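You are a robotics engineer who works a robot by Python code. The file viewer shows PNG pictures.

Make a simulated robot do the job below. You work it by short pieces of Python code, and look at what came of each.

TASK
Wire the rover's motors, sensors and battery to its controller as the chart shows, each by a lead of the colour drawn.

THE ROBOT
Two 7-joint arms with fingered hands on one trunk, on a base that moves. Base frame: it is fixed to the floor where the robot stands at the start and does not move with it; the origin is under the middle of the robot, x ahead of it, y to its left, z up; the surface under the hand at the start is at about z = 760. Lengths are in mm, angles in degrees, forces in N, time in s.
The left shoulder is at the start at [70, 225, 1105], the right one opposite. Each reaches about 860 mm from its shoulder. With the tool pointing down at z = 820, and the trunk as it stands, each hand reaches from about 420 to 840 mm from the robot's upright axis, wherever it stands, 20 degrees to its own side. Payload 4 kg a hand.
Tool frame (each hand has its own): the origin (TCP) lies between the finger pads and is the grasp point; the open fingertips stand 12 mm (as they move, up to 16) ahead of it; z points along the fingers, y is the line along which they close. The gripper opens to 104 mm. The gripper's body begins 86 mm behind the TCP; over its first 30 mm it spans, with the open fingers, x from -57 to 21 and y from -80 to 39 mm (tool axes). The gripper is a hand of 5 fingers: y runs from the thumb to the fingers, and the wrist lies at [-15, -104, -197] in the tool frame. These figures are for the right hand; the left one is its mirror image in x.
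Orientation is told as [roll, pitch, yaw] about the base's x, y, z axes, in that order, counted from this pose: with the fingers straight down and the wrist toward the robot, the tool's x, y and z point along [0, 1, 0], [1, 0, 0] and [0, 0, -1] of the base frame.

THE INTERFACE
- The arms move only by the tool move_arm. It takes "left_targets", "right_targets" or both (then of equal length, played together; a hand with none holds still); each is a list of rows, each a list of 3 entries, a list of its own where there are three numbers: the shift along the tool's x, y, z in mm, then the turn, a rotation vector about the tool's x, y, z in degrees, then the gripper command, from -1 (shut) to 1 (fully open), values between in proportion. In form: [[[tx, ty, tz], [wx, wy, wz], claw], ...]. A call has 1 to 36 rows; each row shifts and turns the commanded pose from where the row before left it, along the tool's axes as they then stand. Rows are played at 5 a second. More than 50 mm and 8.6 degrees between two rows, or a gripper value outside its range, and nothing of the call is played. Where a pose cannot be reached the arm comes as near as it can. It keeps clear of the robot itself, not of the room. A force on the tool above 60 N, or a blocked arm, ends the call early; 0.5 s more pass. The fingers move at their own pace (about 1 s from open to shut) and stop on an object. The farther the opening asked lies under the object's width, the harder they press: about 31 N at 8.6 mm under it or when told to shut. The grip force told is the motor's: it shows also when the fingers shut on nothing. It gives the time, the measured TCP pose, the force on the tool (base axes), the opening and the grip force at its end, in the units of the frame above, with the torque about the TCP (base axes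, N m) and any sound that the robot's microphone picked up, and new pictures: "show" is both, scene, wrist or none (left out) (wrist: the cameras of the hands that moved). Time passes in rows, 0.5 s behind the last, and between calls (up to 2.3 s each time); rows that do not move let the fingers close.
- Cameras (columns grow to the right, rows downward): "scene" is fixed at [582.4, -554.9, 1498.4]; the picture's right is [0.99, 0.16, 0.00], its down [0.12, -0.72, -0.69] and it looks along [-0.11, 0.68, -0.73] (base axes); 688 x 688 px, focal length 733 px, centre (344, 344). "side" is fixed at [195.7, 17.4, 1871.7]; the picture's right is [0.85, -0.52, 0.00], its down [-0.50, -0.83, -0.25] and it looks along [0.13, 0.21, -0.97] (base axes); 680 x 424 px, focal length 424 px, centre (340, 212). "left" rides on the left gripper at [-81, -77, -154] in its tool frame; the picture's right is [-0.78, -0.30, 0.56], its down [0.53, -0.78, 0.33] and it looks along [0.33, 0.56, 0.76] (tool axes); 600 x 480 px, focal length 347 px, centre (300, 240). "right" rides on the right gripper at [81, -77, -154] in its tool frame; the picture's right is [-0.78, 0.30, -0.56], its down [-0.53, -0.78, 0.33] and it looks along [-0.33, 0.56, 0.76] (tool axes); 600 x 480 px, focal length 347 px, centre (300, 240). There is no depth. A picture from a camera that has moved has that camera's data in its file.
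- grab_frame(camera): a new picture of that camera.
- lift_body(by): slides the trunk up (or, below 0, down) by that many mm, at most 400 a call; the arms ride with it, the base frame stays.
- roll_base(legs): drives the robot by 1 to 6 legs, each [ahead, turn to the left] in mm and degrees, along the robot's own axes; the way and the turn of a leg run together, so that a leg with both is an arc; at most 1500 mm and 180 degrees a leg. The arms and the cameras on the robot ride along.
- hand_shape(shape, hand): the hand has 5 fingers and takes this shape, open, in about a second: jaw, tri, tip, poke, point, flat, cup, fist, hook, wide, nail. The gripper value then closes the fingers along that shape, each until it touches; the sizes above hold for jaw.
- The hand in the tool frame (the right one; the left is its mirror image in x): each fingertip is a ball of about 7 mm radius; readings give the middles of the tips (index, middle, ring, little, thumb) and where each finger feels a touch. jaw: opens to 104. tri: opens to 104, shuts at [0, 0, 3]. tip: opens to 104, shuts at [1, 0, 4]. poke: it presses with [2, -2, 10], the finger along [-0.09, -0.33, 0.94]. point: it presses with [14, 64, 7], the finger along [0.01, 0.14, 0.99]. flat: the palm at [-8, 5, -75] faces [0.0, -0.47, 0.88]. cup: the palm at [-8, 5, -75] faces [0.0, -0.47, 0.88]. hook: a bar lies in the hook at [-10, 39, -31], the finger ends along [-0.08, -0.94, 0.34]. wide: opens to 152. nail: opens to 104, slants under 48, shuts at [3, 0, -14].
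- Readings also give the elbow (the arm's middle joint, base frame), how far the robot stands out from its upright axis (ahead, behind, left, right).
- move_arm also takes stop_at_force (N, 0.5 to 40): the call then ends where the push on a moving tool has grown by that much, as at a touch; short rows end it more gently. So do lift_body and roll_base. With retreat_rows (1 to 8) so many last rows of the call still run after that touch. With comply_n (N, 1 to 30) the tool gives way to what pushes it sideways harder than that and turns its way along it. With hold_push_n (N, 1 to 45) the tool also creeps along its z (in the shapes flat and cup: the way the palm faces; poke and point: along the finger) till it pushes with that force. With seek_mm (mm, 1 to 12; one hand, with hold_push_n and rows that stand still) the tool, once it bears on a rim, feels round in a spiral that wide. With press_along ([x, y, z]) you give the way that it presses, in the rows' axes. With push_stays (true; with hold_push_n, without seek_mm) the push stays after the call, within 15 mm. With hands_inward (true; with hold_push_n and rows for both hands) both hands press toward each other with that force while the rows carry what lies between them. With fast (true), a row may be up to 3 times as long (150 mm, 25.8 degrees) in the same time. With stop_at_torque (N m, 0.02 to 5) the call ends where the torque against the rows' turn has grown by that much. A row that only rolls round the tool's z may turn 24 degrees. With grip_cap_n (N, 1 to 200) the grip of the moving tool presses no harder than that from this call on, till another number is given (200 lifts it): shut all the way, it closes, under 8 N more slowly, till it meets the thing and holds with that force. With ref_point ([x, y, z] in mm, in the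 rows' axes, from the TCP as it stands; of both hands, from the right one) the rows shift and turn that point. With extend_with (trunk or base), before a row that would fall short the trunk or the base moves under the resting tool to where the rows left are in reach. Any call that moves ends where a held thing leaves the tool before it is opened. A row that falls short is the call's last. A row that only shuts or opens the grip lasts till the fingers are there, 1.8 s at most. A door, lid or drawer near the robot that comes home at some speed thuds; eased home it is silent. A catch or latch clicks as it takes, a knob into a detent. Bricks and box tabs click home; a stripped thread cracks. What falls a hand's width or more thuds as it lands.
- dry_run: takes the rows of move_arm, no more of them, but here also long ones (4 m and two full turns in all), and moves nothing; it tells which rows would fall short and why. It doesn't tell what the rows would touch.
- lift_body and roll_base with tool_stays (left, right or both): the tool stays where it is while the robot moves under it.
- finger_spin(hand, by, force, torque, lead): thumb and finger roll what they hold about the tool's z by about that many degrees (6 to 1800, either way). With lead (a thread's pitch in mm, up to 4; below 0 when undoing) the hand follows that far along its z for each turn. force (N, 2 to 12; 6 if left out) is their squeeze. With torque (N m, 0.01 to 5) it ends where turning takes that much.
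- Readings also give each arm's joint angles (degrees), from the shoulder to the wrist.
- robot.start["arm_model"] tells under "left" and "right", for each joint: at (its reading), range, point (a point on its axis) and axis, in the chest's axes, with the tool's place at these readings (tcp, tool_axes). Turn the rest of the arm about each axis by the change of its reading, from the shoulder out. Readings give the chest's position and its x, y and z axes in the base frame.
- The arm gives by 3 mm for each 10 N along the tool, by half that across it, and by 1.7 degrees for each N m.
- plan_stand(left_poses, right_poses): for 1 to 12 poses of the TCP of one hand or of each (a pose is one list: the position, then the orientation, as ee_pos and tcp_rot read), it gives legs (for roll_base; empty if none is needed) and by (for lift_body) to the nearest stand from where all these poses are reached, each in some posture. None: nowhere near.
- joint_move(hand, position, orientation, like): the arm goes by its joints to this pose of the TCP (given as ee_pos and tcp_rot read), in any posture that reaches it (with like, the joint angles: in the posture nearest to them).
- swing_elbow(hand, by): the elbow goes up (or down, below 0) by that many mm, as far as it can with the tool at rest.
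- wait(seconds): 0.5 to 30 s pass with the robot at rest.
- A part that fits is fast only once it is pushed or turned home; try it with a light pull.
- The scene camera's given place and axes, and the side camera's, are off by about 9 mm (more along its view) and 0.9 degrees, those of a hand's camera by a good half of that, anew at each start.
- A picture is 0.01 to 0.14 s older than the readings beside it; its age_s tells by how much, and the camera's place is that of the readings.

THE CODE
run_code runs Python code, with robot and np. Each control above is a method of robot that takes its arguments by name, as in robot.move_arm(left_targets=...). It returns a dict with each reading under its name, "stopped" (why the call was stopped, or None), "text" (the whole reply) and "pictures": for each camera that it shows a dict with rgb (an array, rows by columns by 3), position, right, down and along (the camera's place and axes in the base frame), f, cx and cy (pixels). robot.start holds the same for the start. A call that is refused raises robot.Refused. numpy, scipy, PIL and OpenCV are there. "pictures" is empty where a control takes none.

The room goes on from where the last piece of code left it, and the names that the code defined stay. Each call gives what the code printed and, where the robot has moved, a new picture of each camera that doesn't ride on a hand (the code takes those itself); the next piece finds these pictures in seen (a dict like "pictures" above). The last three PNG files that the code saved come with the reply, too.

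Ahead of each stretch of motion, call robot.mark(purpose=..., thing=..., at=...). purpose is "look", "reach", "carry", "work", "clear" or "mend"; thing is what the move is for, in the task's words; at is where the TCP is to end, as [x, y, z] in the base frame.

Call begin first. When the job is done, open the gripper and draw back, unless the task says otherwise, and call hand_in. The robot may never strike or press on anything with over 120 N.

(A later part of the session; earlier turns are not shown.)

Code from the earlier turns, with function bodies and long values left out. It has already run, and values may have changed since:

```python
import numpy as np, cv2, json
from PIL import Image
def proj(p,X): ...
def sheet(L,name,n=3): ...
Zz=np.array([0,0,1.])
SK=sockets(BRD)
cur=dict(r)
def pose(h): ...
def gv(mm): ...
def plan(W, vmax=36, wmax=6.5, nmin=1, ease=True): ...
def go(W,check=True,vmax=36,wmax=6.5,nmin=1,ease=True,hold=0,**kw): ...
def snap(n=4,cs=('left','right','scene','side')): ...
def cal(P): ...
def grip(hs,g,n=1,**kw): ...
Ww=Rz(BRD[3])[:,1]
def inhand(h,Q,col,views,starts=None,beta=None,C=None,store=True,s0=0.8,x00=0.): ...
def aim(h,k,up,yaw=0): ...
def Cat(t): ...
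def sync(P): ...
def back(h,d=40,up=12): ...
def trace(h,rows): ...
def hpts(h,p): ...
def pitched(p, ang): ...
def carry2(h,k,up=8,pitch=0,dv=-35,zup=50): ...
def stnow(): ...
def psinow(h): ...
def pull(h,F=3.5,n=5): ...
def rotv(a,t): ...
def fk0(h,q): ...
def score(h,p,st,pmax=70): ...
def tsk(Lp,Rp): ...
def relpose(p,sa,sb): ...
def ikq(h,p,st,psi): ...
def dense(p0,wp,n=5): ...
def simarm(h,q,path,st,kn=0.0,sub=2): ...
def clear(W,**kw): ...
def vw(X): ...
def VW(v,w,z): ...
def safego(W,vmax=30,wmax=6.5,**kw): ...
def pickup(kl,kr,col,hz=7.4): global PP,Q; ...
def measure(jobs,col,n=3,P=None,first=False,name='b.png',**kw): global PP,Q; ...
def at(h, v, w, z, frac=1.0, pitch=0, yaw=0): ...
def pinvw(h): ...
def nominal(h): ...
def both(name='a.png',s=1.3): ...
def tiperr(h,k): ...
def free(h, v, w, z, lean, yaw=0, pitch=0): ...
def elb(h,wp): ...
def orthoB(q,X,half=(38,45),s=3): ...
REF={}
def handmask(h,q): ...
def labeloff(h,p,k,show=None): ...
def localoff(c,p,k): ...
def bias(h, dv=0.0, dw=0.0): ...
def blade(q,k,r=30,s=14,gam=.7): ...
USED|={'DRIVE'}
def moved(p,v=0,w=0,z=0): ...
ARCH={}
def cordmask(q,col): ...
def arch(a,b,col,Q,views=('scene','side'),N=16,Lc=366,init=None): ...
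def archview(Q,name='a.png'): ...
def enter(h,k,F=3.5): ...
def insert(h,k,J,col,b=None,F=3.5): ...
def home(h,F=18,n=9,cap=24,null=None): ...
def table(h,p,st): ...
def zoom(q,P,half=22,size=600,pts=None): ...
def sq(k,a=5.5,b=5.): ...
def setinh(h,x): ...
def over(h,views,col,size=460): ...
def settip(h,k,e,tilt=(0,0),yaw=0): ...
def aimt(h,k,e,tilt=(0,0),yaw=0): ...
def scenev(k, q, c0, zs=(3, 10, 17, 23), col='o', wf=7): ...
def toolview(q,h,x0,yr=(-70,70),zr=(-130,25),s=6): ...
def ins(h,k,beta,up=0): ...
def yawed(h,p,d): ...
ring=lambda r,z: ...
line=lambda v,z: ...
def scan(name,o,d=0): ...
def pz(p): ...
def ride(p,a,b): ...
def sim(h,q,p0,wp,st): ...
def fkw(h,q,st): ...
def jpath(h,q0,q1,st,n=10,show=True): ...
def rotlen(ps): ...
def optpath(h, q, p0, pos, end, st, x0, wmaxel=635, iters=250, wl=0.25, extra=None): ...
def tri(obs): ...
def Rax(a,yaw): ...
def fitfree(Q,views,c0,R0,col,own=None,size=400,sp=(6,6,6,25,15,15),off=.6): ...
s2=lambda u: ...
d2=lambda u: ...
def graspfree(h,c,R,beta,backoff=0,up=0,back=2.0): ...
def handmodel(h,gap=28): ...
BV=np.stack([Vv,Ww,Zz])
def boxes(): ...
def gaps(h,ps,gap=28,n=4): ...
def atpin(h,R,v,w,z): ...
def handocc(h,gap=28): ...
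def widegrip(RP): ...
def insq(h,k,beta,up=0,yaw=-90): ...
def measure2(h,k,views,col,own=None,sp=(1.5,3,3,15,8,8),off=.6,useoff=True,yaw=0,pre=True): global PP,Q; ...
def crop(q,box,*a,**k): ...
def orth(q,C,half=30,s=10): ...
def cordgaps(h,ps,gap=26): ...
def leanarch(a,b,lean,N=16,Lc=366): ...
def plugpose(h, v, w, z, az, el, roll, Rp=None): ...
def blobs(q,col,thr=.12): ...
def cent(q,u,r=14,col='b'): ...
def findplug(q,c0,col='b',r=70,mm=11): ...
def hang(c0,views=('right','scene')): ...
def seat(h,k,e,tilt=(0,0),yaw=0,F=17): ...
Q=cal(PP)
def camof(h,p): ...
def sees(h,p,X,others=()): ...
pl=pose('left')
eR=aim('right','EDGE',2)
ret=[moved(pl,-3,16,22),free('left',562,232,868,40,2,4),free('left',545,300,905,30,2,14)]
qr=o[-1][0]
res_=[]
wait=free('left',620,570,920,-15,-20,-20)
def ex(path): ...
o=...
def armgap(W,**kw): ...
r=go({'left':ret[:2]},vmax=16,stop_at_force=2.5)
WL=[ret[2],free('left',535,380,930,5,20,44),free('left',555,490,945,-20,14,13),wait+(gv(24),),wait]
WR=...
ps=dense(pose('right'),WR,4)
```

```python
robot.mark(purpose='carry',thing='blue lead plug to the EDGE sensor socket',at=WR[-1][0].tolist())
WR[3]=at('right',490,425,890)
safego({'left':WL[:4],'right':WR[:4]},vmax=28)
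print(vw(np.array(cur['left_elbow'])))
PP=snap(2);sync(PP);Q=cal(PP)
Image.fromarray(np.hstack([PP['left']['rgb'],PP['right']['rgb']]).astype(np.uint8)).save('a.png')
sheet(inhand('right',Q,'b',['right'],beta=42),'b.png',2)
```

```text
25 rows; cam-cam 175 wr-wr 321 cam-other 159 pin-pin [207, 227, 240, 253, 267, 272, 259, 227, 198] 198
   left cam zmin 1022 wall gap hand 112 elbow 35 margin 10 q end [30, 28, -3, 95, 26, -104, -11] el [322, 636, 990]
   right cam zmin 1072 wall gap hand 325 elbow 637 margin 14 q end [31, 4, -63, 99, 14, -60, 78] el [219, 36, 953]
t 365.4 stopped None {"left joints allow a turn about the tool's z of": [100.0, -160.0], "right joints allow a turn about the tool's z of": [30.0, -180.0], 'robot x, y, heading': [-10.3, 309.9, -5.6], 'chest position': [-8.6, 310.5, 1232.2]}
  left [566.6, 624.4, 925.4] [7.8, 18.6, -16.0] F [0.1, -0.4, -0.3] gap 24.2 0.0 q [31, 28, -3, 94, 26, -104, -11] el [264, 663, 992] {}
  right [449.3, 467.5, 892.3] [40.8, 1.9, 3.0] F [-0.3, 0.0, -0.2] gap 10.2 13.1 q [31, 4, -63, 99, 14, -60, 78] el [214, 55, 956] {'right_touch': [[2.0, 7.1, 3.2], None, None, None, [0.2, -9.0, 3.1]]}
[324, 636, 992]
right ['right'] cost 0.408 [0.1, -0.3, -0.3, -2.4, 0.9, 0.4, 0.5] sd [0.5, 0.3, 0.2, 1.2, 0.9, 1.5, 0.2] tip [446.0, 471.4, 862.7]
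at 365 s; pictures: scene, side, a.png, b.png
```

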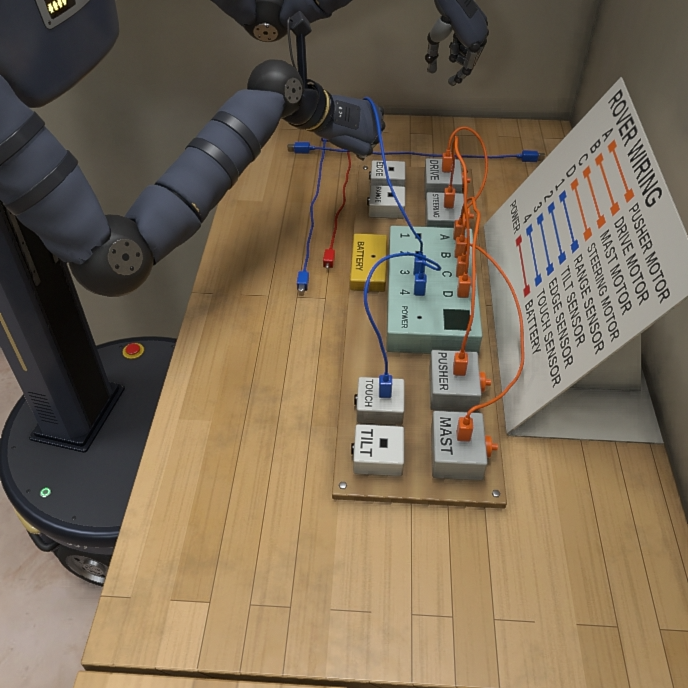

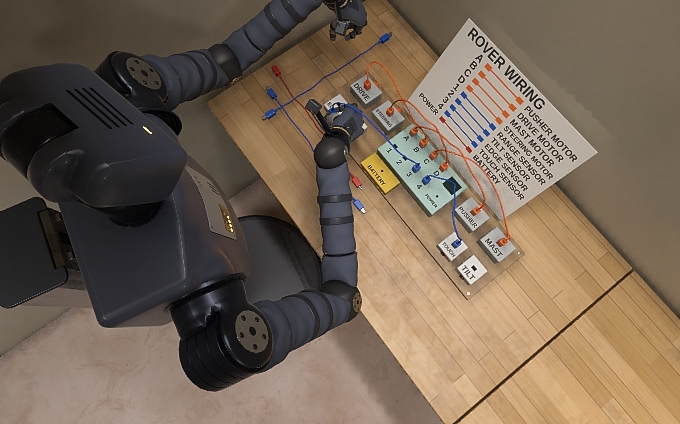

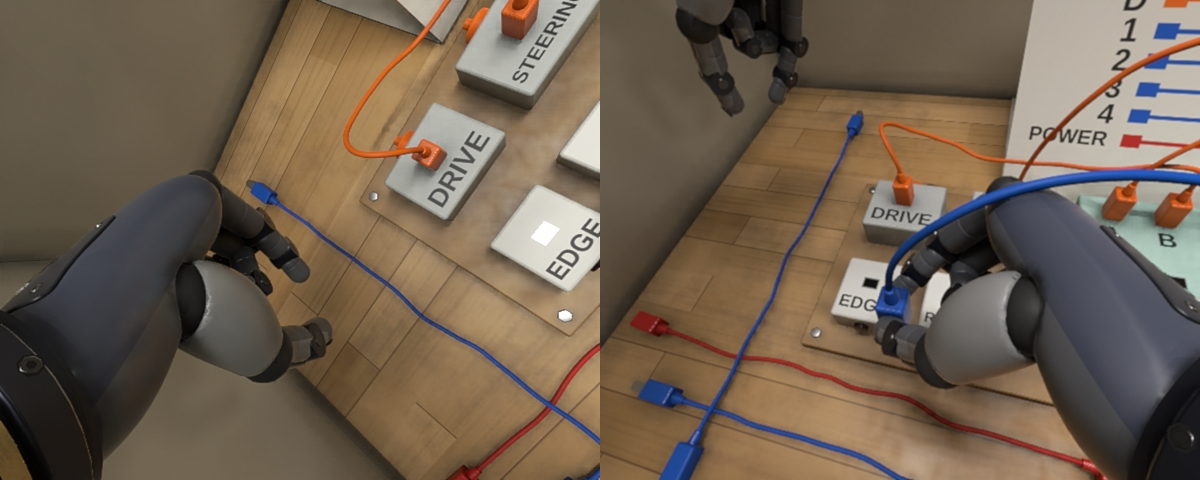

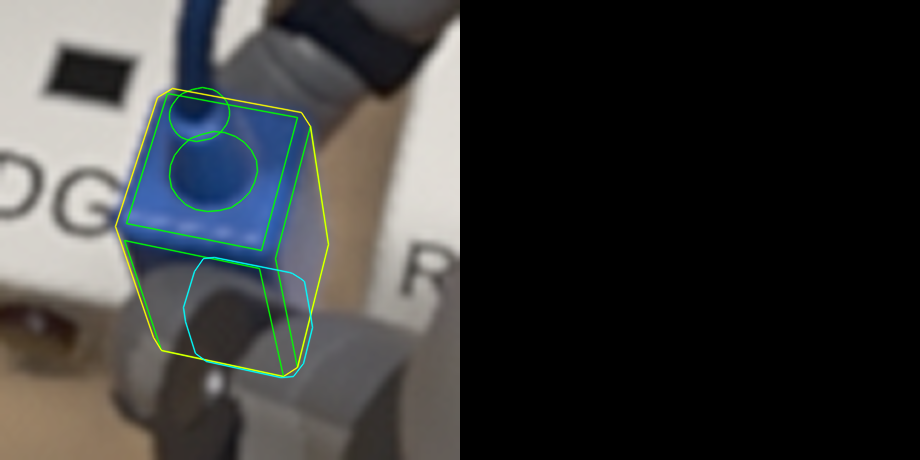

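```python
r=go({'right':[at('right',528,462,862),aim('right','EDGE',8)]},vmax=16,stop_at_force=2.5,hold=1)
J={'right':('EDGE',['right','left'])}
measure(J,'b')
Image.fromarray(np.hstack([PP['left']['rgb'],PP['right']['rgb']]).astype(np.uint8)).save('a.png')
```

```text
t 369.5 stopped None {"right joints allow a turn about the tool's z of": [30.0, -90.0], 'robot x, y, heading': [-10.3, 309.9, -5.6], 'chest position': [-8.6, 310.5, 1232.4]}
  left [566.5, 624.5, 925.6] [7.8, 18.5, -15.9] F [-0.8, 0.0, -0.3] gap 24.2 0.0 q [31, 28, -3, 94, 26, -104, -11] el [264, 663, 992] {}
  right [500.9, 518.3, 836.2] [41.0, 0.5, 3.1] F [0.1, 1.3, -0.1] gap 10.2 13.3 q [42, -3, -76, 74, 14, -42, 88] el [263, 94, 993] {'right_touch': [[1.8, 7.3, 3.5], None, None, None, [0.9, -9.2, 2.0]]}
left EDGE label offset v,w 0.50 0.33 score 0.54 px 16570
no sockets seen
right EDGE label offset v,w 0.67 -0.33 score 0.98 px 3673
right ['right', 'left'] cost 0.287 [0.6, -0.1, -0.4, -1.0, 3.3, 1.8, 0.4, -0.5, -0.1] sd [0.4, 0.2, 0.1, 0.4, 0.3, 0.4, 0.2] tip [499.9, 522.8, 805.7]
right EDGE tip v,w,z [1.55 0.49 6.05] tilt v,w [1.4 2.4] yaw -1.3
at 370 s; pictures: scene, side, c.png, b.png, a.png
```

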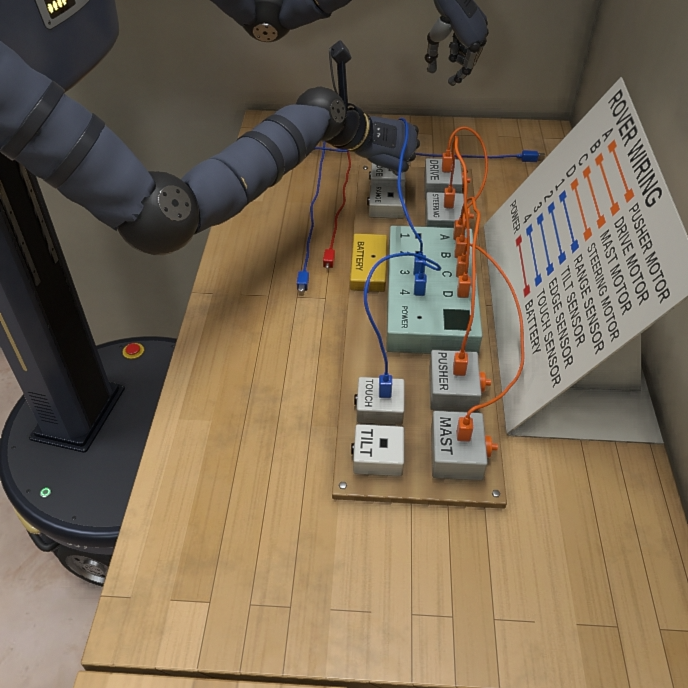

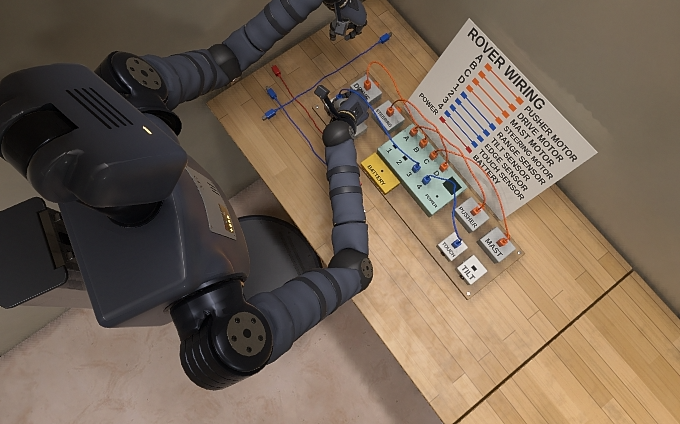

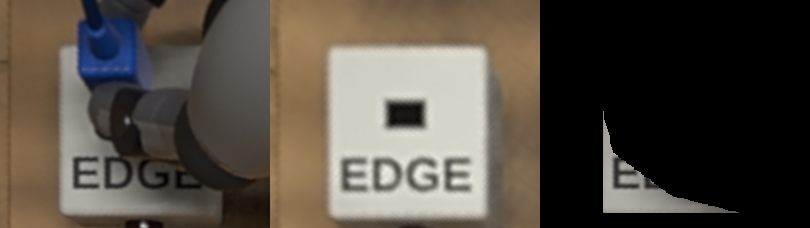

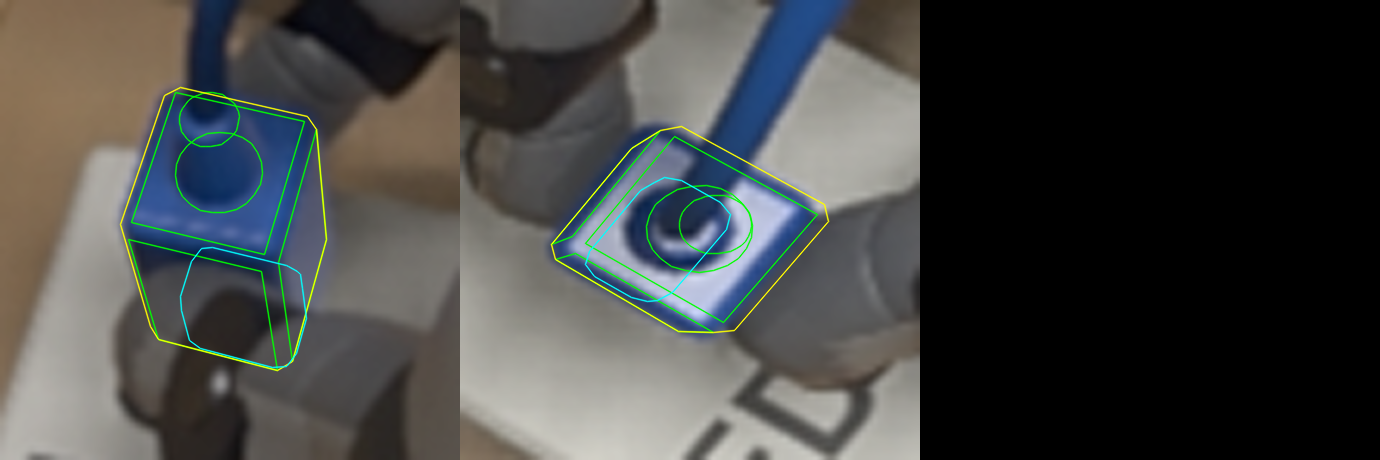

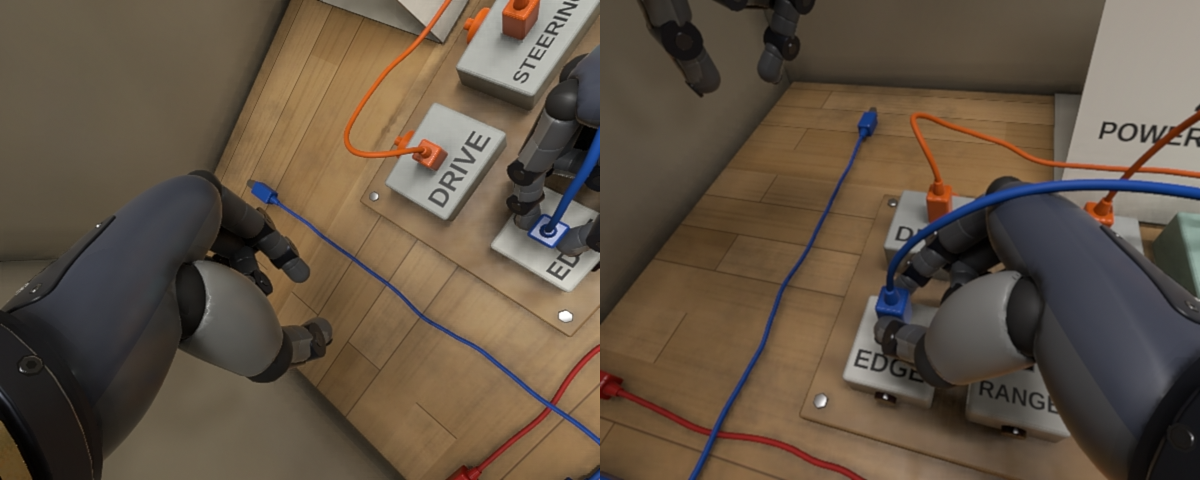

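```python
J={'right':('EDGE',['right'])}
measure(J,'b',P=PP,first=True)
def topview(k,e,cam='left',off=(0,0)):
    q=dict(Q[cam]);q['position']=q['position']-VW(off[0],off[1],0)
    im=orth(q,SK[k]+Zz*(39.5+e),20,15);cv2.rectangle(im,(300-105,300-112),(300+105,300+112),(0,255,0),1);cv2.circle(im,(300,300),60,(0,255,0),1)
    im2=orth(q,SK[k],50,6);im3=cv2.resize(REF[k],None,fx=2,fy=2);H=np.zeros((600,600,3),np.uint8);H[72:72+im3.shape[0],30:30+im3.shape[1]]=im3
    return np.hstack([im,(im2*.55+H*.45).astype(np.uint8)])
Image.fromarray(topview('EDGE',7)).save('a.png');print(BV@Q['left']['position'])
```

```text
right EDGE label offset v,w 0.67 -0.33 score 0.98 px 3673
right ['right'] cost 0.275 [0.4, -0.1, -0.4, -1.0, 1.8, 0.7, 0.4] sd [0.6, 0.3, 0.2, 1.6, 1.2, 1.5, 0.2] tip [499.2, 521.6, 805.9]
right EDGE tip v,w,z [ 0.73 -0.59  6.2 ] tilt v,w [0.2 0.8] yaw -1.3
[ 557.80708449  484.64449144 1091.38907392]
at 370 s; pictures: c.png, b.png, a.png
```

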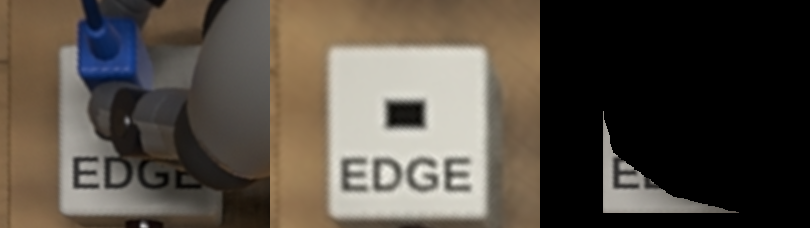

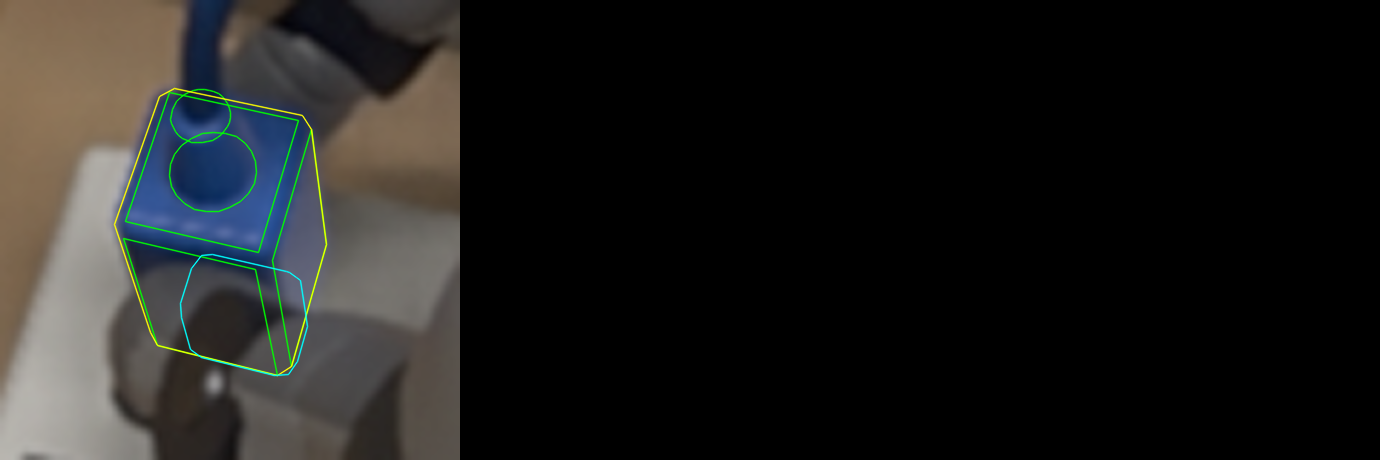

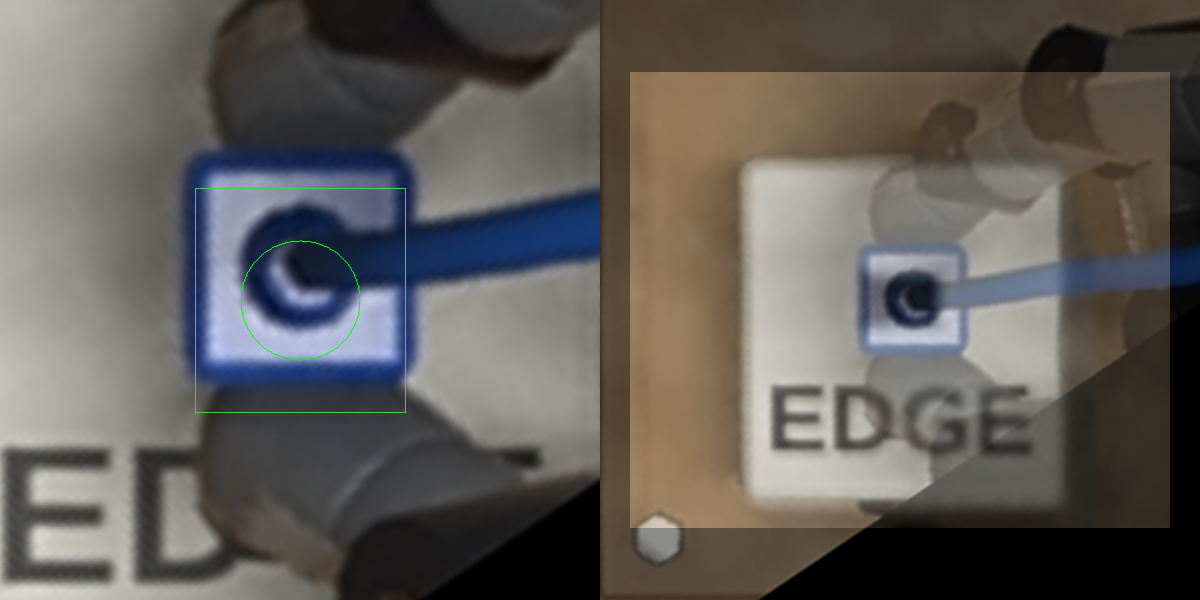

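```python
settip('right','EDGE',(1.0,-0.4,5.9),(0,0.5),-0.3)
go({'right':[aimt('right','EDGE',(0,0,2.3))]},vmax=3,wmax=2,hold=1,check=False)
measure(J,'b')
Image.fromarray(topview('EDGE',2.3,off=(0.9,0.6))).save('a.png')
```

```text
t 370.6 stopped None {"right joints allow a turn about the tool's z of": [40.0, -90.0], 'robot x, y, heading': [-10.3, 309.9, -5.6], 'chest position': [-8.5, 310.3, 1232.1]}
  left [566.5, 624.2, 925.4] [7.8, 18.5, -15.9] F [0.1, -0.3, 0.1] gap 24.2 0.0 q [31, 28, -3, 94, 26, -104, -11] el [264, 660, 993] {}
  right [498.6, 517.3, 834.0] [40.5, 0.3, 3.0] F [0.5, 0.1, 0.5] gap 10.2 12.7 q [46, -3, -81, 74, 15, -42, 94] el [277, 91, 1006] {'right_touch': [[1.5, 6.8, 3.3], None, None, None, [1.0, -8.6, 3.5]]}
right EDGE label offset v,w 0.33 0.17 score 0.98 px 2952
right ['right'] cost 0.319 [0.0, -0.2, -0.3, -1.7, 1.8, 0.7, 0.3] sd [0.6, 0.3, 0.2, 1.1, 1.2, 1.6, 0.2] tip [497.6, 521.0, 804.1]
right EDGE tip v,w,z [-0.88 -1.05  4.37] tilt v,w [0.3 0.3] yaw -0.7
at 371 s; pictures: scene, side, c.png, b.png, a.png
```

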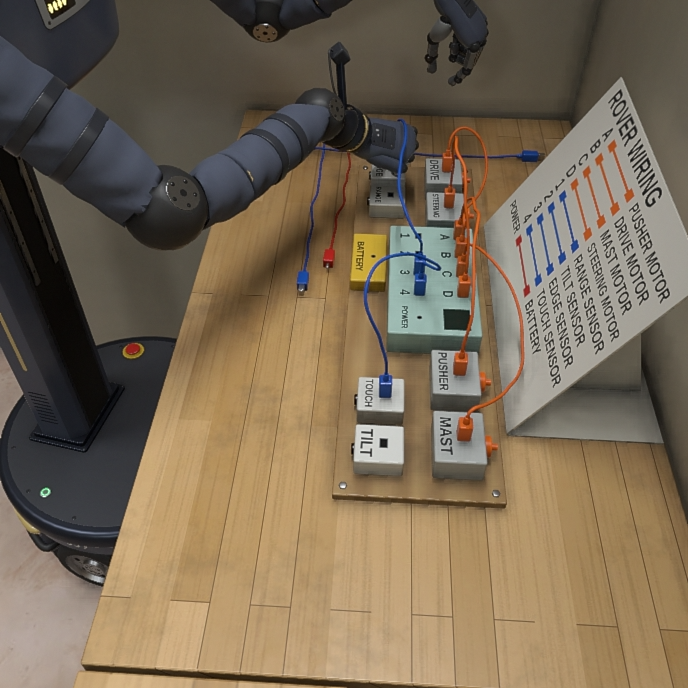

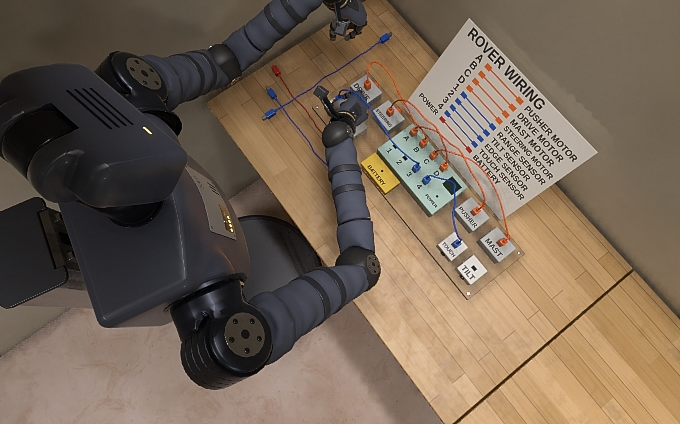

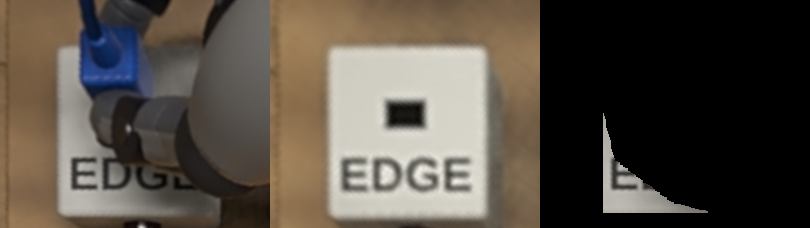

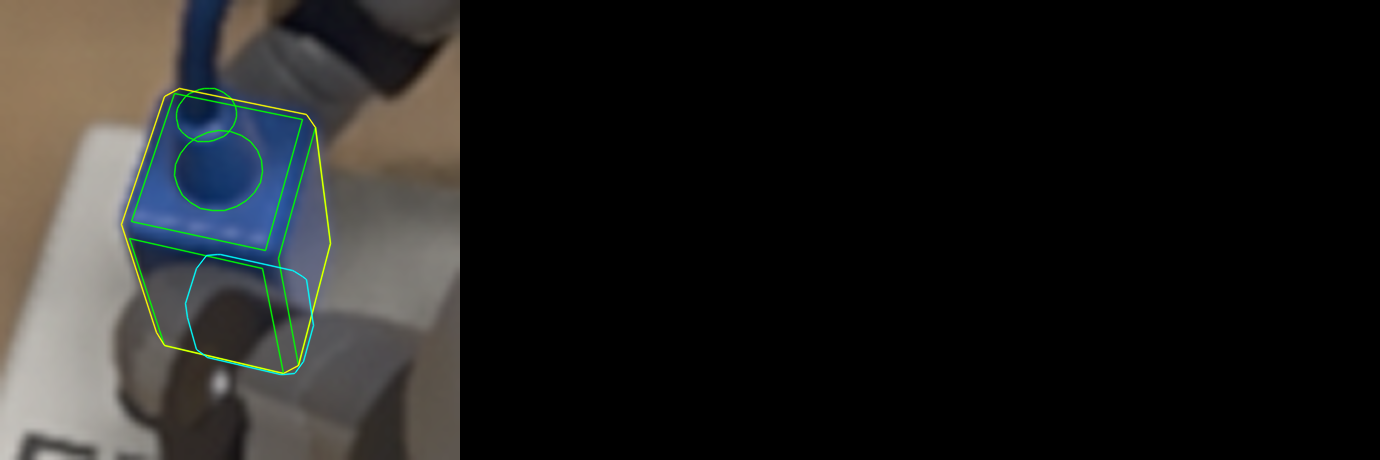

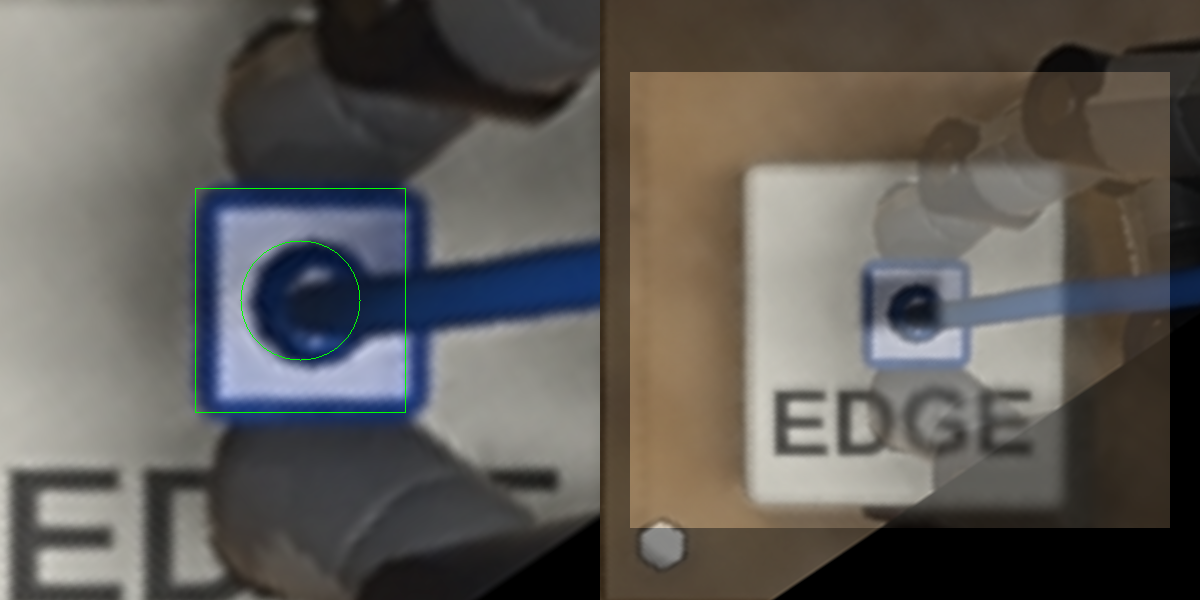

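```python
import inspect
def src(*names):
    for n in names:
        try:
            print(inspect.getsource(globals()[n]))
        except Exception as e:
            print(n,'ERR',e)
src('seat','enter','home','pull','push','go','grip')
print(USED)
print(pose('right'),pose('left'))
```

```text
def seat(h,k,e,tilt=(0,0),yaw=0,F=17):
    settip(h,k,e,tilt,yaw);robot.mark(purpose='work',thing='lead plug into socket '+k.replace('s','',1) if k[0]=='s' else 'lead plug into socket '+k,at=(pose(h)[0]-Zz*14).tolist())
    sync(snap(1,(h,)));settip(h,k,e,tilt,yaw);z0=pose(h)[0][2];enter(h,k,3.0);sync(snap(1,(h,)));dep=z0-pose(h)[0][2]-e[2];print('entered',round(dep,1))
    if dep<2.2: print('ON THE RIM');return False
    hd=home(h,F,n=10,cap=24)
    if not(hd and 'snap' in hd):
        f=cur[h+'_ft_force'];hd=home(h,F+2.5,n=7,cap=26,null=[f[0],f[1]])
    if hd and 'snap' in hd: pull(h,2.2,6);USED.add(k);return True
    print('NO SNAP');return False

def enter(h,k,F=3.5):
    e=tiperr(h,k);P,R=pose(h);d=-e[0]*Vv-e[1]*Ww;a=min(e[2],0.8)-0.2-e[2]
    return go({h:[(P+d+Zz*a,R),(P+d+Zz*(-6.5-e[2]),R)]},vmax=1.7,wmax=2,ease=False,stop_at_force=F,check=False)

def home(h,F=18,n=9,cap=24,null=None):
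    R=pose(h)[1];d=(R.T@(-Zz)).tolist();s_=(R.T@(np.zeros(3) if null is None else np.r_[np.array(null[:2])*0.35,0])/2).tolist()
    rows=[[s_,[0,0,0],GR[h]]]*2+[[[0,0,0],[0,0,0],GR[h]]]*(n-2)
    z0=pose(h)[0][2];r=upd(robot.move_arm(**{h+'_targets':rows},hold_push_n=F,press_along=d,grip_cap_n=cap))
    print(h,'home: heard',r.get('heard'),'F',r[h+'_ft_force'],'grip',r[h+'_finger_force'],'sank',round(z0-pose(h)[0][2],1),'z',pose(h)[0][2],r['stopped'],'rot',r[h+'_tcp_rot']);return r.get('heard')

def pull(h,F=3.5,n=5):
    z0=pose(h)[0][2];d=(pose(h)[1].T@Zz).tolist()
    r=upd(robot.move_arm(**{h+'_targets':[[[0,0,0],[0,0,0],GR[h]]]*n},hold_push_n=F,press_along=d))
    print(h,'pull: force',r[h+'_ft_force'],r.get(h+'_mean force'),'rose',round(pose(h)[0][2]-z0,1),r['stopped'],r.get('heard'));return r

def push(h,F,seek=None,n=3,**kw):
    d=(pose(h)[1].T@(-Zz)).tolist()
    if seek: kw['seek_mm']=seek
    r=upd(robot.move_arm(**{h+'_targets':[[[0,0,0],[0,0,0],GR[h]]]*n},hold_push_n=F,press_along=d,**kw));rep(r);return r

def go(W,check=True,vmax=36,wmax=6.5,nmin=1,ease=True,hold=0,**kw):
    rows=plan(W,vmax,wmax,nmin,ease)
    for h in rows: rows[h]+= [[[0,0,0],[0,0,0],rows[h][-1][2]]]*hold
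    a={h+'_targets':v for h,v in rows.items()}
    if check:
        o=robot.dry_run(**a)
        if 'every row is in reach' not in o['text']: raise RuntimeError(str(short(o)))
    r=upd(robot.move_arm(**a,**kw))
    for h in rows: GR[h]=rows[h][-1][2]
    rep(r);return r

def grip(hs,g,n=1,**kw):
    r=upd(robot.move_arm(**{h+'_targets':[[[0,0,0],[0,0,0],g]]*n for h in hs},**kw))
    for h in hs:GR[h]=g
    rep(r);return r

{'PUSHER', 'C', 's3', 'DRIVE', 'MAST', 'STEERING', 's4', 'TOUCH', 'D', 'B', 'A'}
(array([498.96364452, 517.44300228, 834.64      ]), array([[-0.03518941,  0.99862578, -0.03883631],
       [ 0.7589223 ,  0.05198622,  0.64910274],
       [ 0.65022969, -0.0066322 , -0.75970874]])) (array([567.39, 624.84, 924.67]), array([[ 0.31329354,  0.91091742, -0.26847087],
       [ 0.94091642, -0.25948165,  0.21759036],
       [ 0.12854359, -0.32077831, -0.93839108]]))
at 371 s; pictures: none, as the robot has not moved
```

```python
ok=seat('right','EDGE',(-0.4,-0.8,3.5));print(ok)
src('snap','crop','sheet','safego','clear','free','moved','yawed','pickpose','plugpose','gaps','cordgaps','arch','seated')
```

```text
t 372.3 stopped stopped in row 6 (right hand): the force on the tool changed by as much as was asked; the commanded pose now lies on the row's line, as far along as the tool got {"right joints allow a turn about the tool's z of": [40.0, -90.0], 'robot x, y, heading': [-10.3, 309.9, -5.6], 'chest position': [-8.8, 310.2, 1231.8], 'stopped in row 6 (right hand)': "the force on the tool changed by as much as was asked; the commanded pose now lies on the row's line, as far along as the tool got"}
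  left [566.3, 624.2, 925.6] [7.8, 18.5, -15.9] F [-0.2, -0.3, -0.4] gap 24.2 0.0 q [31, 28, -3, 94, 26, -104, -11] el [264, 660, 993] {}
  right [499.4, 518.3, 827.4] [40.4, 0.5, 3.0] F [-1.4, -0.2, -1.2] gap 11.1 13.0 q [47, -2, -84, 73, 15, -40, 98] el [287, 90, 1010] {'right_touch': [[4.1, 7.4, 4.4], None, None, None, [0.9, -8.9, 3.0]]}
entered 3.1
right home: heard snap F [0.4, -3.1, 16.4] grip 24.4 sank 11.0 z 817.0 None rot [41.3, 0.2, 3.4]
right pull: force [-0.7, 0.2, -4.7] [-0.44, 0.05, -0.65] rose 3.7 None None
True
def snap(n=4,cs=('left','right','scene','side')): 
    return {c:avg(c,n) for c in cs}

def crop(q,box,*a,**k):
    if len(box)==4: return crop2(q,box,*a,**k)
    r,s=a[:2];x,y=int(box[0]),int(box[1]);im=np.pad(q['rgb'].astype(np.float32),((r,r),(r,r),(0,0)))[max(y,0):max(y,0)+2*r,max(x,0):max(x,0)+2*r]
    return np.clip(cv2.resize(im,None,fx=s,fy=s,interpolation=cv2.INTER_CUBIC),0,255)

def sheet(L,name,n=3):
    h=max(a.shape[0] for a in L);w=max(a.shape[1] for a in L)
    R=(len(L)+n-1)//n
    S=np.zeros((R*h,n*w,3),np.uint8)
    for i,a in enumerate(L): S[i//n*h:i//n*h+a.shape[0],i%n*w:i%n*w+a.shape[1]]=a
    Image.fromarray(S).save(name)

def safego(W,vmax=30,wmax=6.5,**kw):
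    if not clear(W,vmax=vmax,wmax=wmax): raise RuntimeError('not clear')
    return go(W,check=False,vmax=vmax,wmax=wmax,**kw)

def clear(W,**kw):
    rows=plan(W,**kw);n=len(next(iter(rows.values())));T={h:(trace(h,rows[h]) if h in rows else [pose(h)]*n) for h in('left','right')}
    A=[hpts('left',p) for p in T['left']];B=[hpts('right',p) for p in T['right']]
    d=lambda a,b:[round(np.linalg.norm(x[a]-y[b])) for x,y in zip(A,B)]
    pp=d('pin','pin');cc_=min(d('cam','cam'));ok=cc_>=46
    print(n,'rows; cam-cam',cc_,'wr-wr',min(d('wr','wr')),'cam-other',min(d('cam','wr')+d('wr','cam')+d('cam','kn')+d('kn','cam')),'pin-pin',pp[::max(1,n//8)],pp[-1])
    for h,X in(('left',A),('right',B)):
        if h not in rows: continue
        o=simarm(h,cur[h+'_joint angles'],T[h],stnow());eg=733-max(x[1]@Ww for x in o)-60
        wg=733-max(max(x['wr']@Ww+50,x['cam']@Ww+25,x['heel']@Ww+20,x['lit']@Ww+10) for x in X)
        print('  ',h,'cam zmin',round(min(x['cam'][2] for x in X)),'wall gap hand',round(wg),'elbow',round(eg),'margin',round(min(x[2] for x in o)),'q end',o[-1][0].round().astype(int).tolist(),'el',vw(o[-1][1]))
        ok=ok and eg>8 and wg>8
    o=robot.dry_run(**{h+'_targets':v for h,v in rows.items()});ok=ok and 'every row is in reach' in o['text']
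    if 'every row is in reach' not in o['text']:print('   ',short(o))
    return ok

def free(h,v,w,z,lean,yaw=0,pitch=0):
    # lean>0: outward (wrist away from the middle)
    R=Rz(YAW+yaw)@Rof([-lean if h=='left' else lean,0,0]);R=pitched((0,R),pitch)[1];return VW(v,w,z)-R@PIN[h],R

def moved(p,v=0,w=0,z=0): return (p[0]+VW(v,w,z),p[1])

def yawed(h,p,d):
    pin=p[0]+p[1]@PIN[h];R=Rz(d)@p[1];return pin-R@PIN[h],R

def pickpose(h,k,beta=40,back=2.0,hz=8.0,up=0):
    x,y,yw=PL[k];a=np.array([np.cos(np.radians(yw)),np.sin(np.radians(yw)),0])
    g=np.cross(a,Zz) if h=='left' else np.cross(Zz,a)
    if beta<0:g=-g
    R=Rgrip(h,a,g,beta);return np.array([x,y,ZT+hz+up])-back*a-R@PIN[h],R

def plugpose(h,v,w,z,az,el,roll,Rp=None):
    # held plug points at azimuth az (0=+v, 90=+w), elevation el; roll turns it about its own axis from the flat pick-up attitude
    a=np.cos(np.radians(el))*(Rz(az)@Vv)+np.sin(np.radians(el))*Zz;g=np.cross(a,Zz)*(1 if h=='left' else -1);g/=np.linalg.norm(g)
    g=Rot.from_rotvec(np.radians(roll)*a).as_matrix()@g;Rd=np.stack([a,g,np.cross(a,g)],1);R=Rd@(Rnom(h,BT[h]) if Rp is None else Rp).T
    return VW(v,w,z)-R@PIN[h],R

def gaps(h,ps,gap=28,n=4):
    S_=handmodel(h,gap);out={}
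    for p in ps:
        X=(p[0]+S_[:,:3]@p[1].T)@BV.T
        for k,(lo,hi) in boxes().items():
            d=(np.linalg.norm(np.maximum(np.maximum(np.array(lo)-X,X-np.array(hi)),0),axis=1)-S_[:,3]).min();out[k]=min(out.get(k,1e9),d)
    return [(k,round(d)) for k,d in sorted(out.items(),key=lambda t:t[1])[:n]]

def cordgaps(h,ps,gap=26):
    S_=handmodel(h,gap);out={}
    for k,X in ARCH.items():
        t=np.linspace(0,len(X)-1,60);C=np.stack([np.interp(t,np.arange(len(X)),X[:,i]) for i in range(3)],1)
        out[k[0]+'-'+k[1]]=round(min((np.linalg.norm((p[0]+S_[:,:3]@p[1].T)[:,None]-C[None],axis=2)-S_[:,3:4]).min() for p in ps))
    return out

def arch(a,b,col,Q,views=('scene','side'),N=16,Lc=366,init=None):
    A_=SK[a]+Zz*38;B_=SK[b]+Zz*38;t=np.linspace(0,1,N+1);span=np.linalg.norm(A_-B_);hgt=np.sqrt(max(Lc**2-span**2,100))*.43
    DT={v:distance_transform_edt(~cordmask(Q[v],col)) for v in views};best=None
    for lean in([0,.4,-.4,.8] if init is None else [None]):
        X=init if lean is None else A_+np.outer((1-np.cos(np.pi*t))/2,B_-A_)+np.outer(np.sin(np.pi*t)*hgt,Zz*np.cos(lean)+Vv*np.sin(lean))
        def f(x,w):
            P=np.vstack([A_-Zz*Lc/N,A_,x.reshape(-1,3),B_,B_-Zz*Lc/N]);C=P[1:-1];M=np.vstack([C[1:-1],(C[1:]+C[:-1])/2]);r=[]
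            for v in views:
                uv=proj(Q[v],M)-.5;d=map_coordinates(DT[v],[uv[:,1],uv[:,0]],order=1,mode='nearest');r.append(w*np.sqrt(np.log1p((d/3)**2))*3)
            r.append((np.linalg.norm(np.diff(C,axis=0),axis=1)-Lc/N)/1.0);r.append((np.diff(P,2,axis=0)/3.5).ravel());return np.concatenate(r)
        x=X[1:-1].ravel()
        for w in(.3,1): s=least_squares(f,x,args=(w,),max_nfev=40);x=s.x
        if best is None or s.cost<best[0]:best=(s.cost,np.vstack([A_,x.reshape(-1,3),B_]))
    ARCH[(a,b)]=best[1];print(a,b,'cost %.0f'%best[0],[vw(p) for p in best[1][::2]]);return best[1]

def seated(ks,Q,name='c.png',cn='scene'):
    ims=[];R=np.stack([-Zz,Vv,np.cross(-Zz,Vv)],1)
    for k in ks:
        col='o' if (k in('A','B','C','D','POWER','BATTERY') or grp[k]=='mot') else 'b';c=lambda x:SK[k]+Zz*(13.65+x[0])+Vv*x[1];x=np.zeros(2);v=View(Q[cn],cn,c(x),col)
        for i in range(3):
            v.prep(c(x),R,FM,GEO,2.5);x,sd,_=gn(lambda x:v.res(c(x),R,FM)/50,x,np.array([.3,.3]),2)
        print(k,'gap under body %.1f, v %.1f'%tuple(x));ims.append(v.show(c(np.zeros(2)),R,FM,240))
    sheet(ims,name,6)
at 376 s; pictures: scene, side
```

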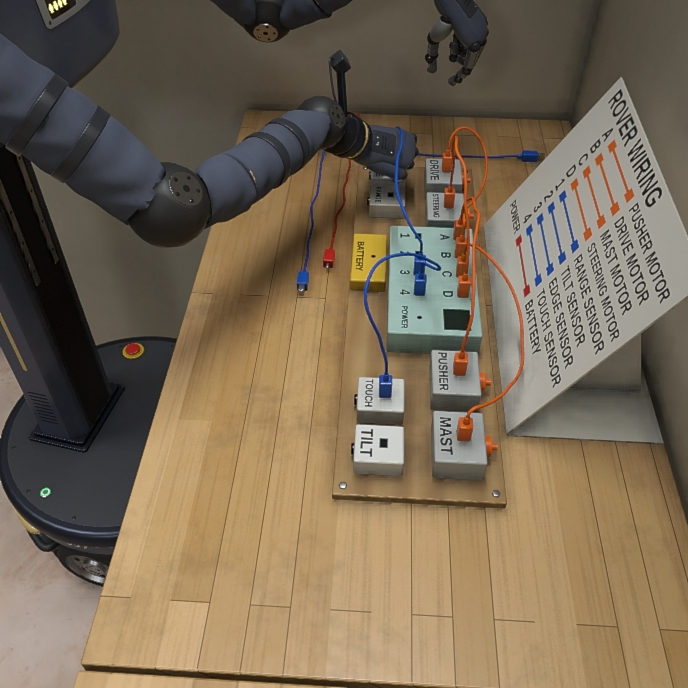

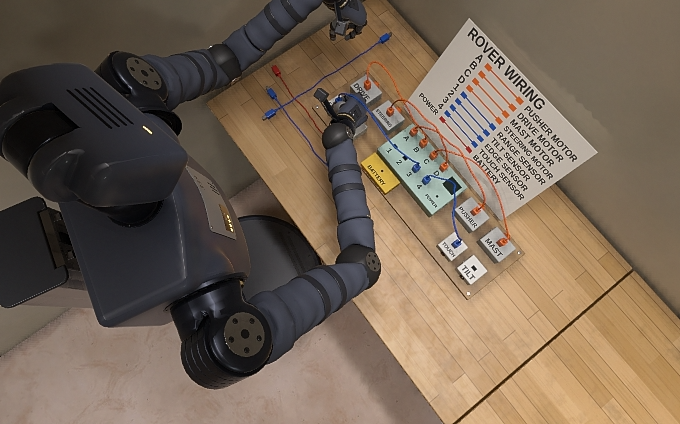

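```python
Q=snap(3)
sheet([crop(Q['scene'],(300,60,520,280),3),crop(Q['side'],(280,40,440,200),4.1),crop(Q['left'],(0,0,600,480),1.1),crop(Q['right'],(0,0,600,480),1.1)],'a.png',2)
print(list(ARCH.keys()))
X=arch('s3','EDGE','b',Q,views=('scene','side','left'))
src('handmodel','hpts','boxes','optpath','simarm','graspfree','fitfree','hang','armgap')
```

```text
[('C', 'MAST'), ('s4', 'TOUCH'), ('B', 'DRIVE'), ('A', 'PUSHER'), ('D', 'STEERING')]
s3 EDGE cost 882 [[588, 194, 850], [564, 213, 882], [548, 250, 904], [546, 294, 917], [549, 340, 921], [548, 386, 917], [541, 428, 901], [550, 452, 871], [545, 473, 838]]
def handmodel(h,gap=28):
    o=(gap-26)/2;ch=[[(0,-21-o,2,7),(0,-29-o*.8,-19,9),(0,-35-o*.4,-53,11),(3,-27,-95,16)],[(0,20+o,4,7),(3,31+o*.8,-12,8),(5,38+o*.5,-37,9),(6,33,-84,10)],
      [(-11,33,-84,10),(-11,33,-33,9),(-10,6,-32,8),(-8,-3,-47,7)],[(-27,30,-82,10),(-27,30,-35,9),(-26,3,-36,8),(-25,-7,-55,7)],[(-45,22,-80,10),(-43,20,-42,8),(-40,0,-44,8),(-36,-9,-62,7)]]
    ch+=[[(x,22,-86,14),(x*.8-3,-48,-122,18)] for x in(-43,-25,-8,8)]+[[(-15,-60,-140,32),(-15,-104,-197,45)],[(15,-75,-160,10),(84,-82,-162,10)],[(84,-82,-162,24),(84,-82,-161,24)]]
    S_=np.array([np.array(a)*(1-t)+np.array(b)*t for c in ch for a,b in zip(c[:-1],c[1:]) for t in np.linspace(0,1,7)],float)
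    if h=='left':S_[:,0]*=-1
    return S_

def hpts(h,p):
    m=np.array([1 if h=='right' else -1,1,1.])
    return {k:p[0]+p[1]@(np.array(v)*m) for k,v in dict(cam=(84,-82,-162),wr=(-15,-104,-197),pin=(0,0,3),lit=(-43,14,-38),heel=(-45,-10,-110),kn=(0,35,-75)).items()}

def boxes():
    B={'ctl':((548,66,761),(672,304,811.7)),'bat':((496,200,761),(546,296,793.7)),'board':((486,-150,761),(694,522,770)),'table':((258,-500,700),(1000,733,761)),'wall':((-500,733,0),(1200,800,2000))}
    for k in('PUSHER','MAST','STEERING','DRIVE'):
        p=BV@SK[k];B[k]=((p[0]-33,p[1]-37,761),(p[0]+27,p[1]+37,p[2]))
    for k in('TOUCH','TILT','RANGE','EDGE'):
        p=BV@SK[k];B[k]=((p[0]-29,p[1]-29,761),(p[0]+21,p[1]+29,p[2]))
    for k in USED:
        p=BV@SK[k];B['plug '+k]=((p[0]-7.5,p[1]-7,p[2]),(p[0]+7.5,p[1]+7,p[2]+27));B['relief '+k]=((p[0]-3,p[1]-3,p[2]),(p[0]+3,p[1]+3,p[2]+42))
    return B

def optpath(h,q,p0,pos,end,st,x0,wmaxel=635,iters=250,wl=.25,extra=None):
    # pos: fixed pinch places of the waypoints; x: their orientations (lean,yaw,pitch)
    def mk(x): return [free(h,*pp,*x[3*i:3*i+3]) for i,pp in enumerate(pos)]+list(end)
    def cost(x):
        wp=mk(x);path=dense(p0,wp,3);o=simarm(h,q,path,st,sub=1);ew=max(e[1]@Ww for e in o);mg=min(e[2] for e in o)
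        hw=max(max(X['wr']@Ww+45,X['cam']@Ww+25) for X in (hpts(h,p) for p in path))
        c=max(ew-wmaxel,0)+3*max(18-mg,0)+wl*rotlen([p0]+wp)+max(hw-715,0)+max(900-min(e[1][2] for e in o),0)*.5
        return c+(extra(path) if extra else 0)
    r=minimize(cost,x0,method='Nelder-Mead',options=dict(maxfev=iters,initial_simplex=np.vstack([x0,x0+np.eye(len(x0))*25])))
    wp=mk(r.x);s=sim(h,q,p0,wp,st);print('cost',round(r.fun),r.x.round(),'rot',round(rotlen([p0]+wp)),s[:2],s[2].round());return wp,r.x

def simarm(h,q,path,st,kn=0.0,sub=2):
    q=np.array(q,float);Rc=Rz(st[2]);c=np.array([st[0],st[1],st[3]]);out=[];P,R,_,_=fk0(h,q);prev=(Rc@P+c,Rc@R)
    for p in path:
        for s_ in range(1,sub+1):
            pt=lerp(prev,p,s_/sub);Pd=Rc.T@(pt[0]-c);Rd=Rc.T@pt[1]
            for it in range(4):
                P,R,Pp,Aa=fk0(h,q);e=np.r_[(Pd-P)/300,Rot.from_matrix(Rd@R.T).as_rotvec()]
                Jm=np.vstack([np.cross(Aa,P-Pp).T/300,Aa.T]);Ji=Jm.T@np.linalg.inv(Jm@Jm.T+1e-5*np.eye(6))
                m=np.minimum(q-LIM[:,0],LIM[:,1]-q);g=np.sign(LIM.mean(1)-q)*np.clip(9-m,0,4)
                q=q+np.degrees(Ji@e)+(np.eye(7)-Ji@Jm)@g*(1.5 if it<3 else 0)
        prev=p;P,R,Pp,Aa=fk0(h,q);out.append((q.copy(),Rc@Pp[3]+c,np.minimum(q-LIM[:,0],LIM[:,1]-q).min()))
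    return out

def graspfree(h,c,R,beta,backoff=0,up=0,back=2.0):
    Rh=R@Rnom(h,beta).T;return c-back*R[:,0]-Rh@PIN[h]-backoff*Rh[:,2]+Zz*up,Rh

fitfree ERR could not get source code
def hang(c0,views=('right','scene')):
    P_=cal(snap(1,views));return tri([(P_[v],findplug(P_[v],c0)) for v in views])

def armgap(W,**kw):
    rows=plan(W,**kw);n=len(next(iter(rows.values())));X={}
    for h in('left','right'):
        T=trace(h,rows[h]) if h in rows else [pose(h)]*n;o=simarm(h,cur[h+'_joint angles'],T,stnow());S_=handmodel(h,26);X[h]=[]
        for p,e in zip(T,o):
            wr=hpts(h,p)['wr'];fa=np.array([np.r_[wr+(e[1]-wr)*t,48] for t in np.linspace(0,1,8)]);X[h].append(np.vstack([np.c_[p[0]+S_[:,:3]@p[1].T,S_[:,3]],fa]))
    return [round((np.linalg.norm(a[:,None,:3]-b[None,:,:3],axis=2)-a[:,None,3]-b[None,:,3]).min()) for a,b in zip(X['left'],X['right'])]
at 376 s; pictures: a.png
```

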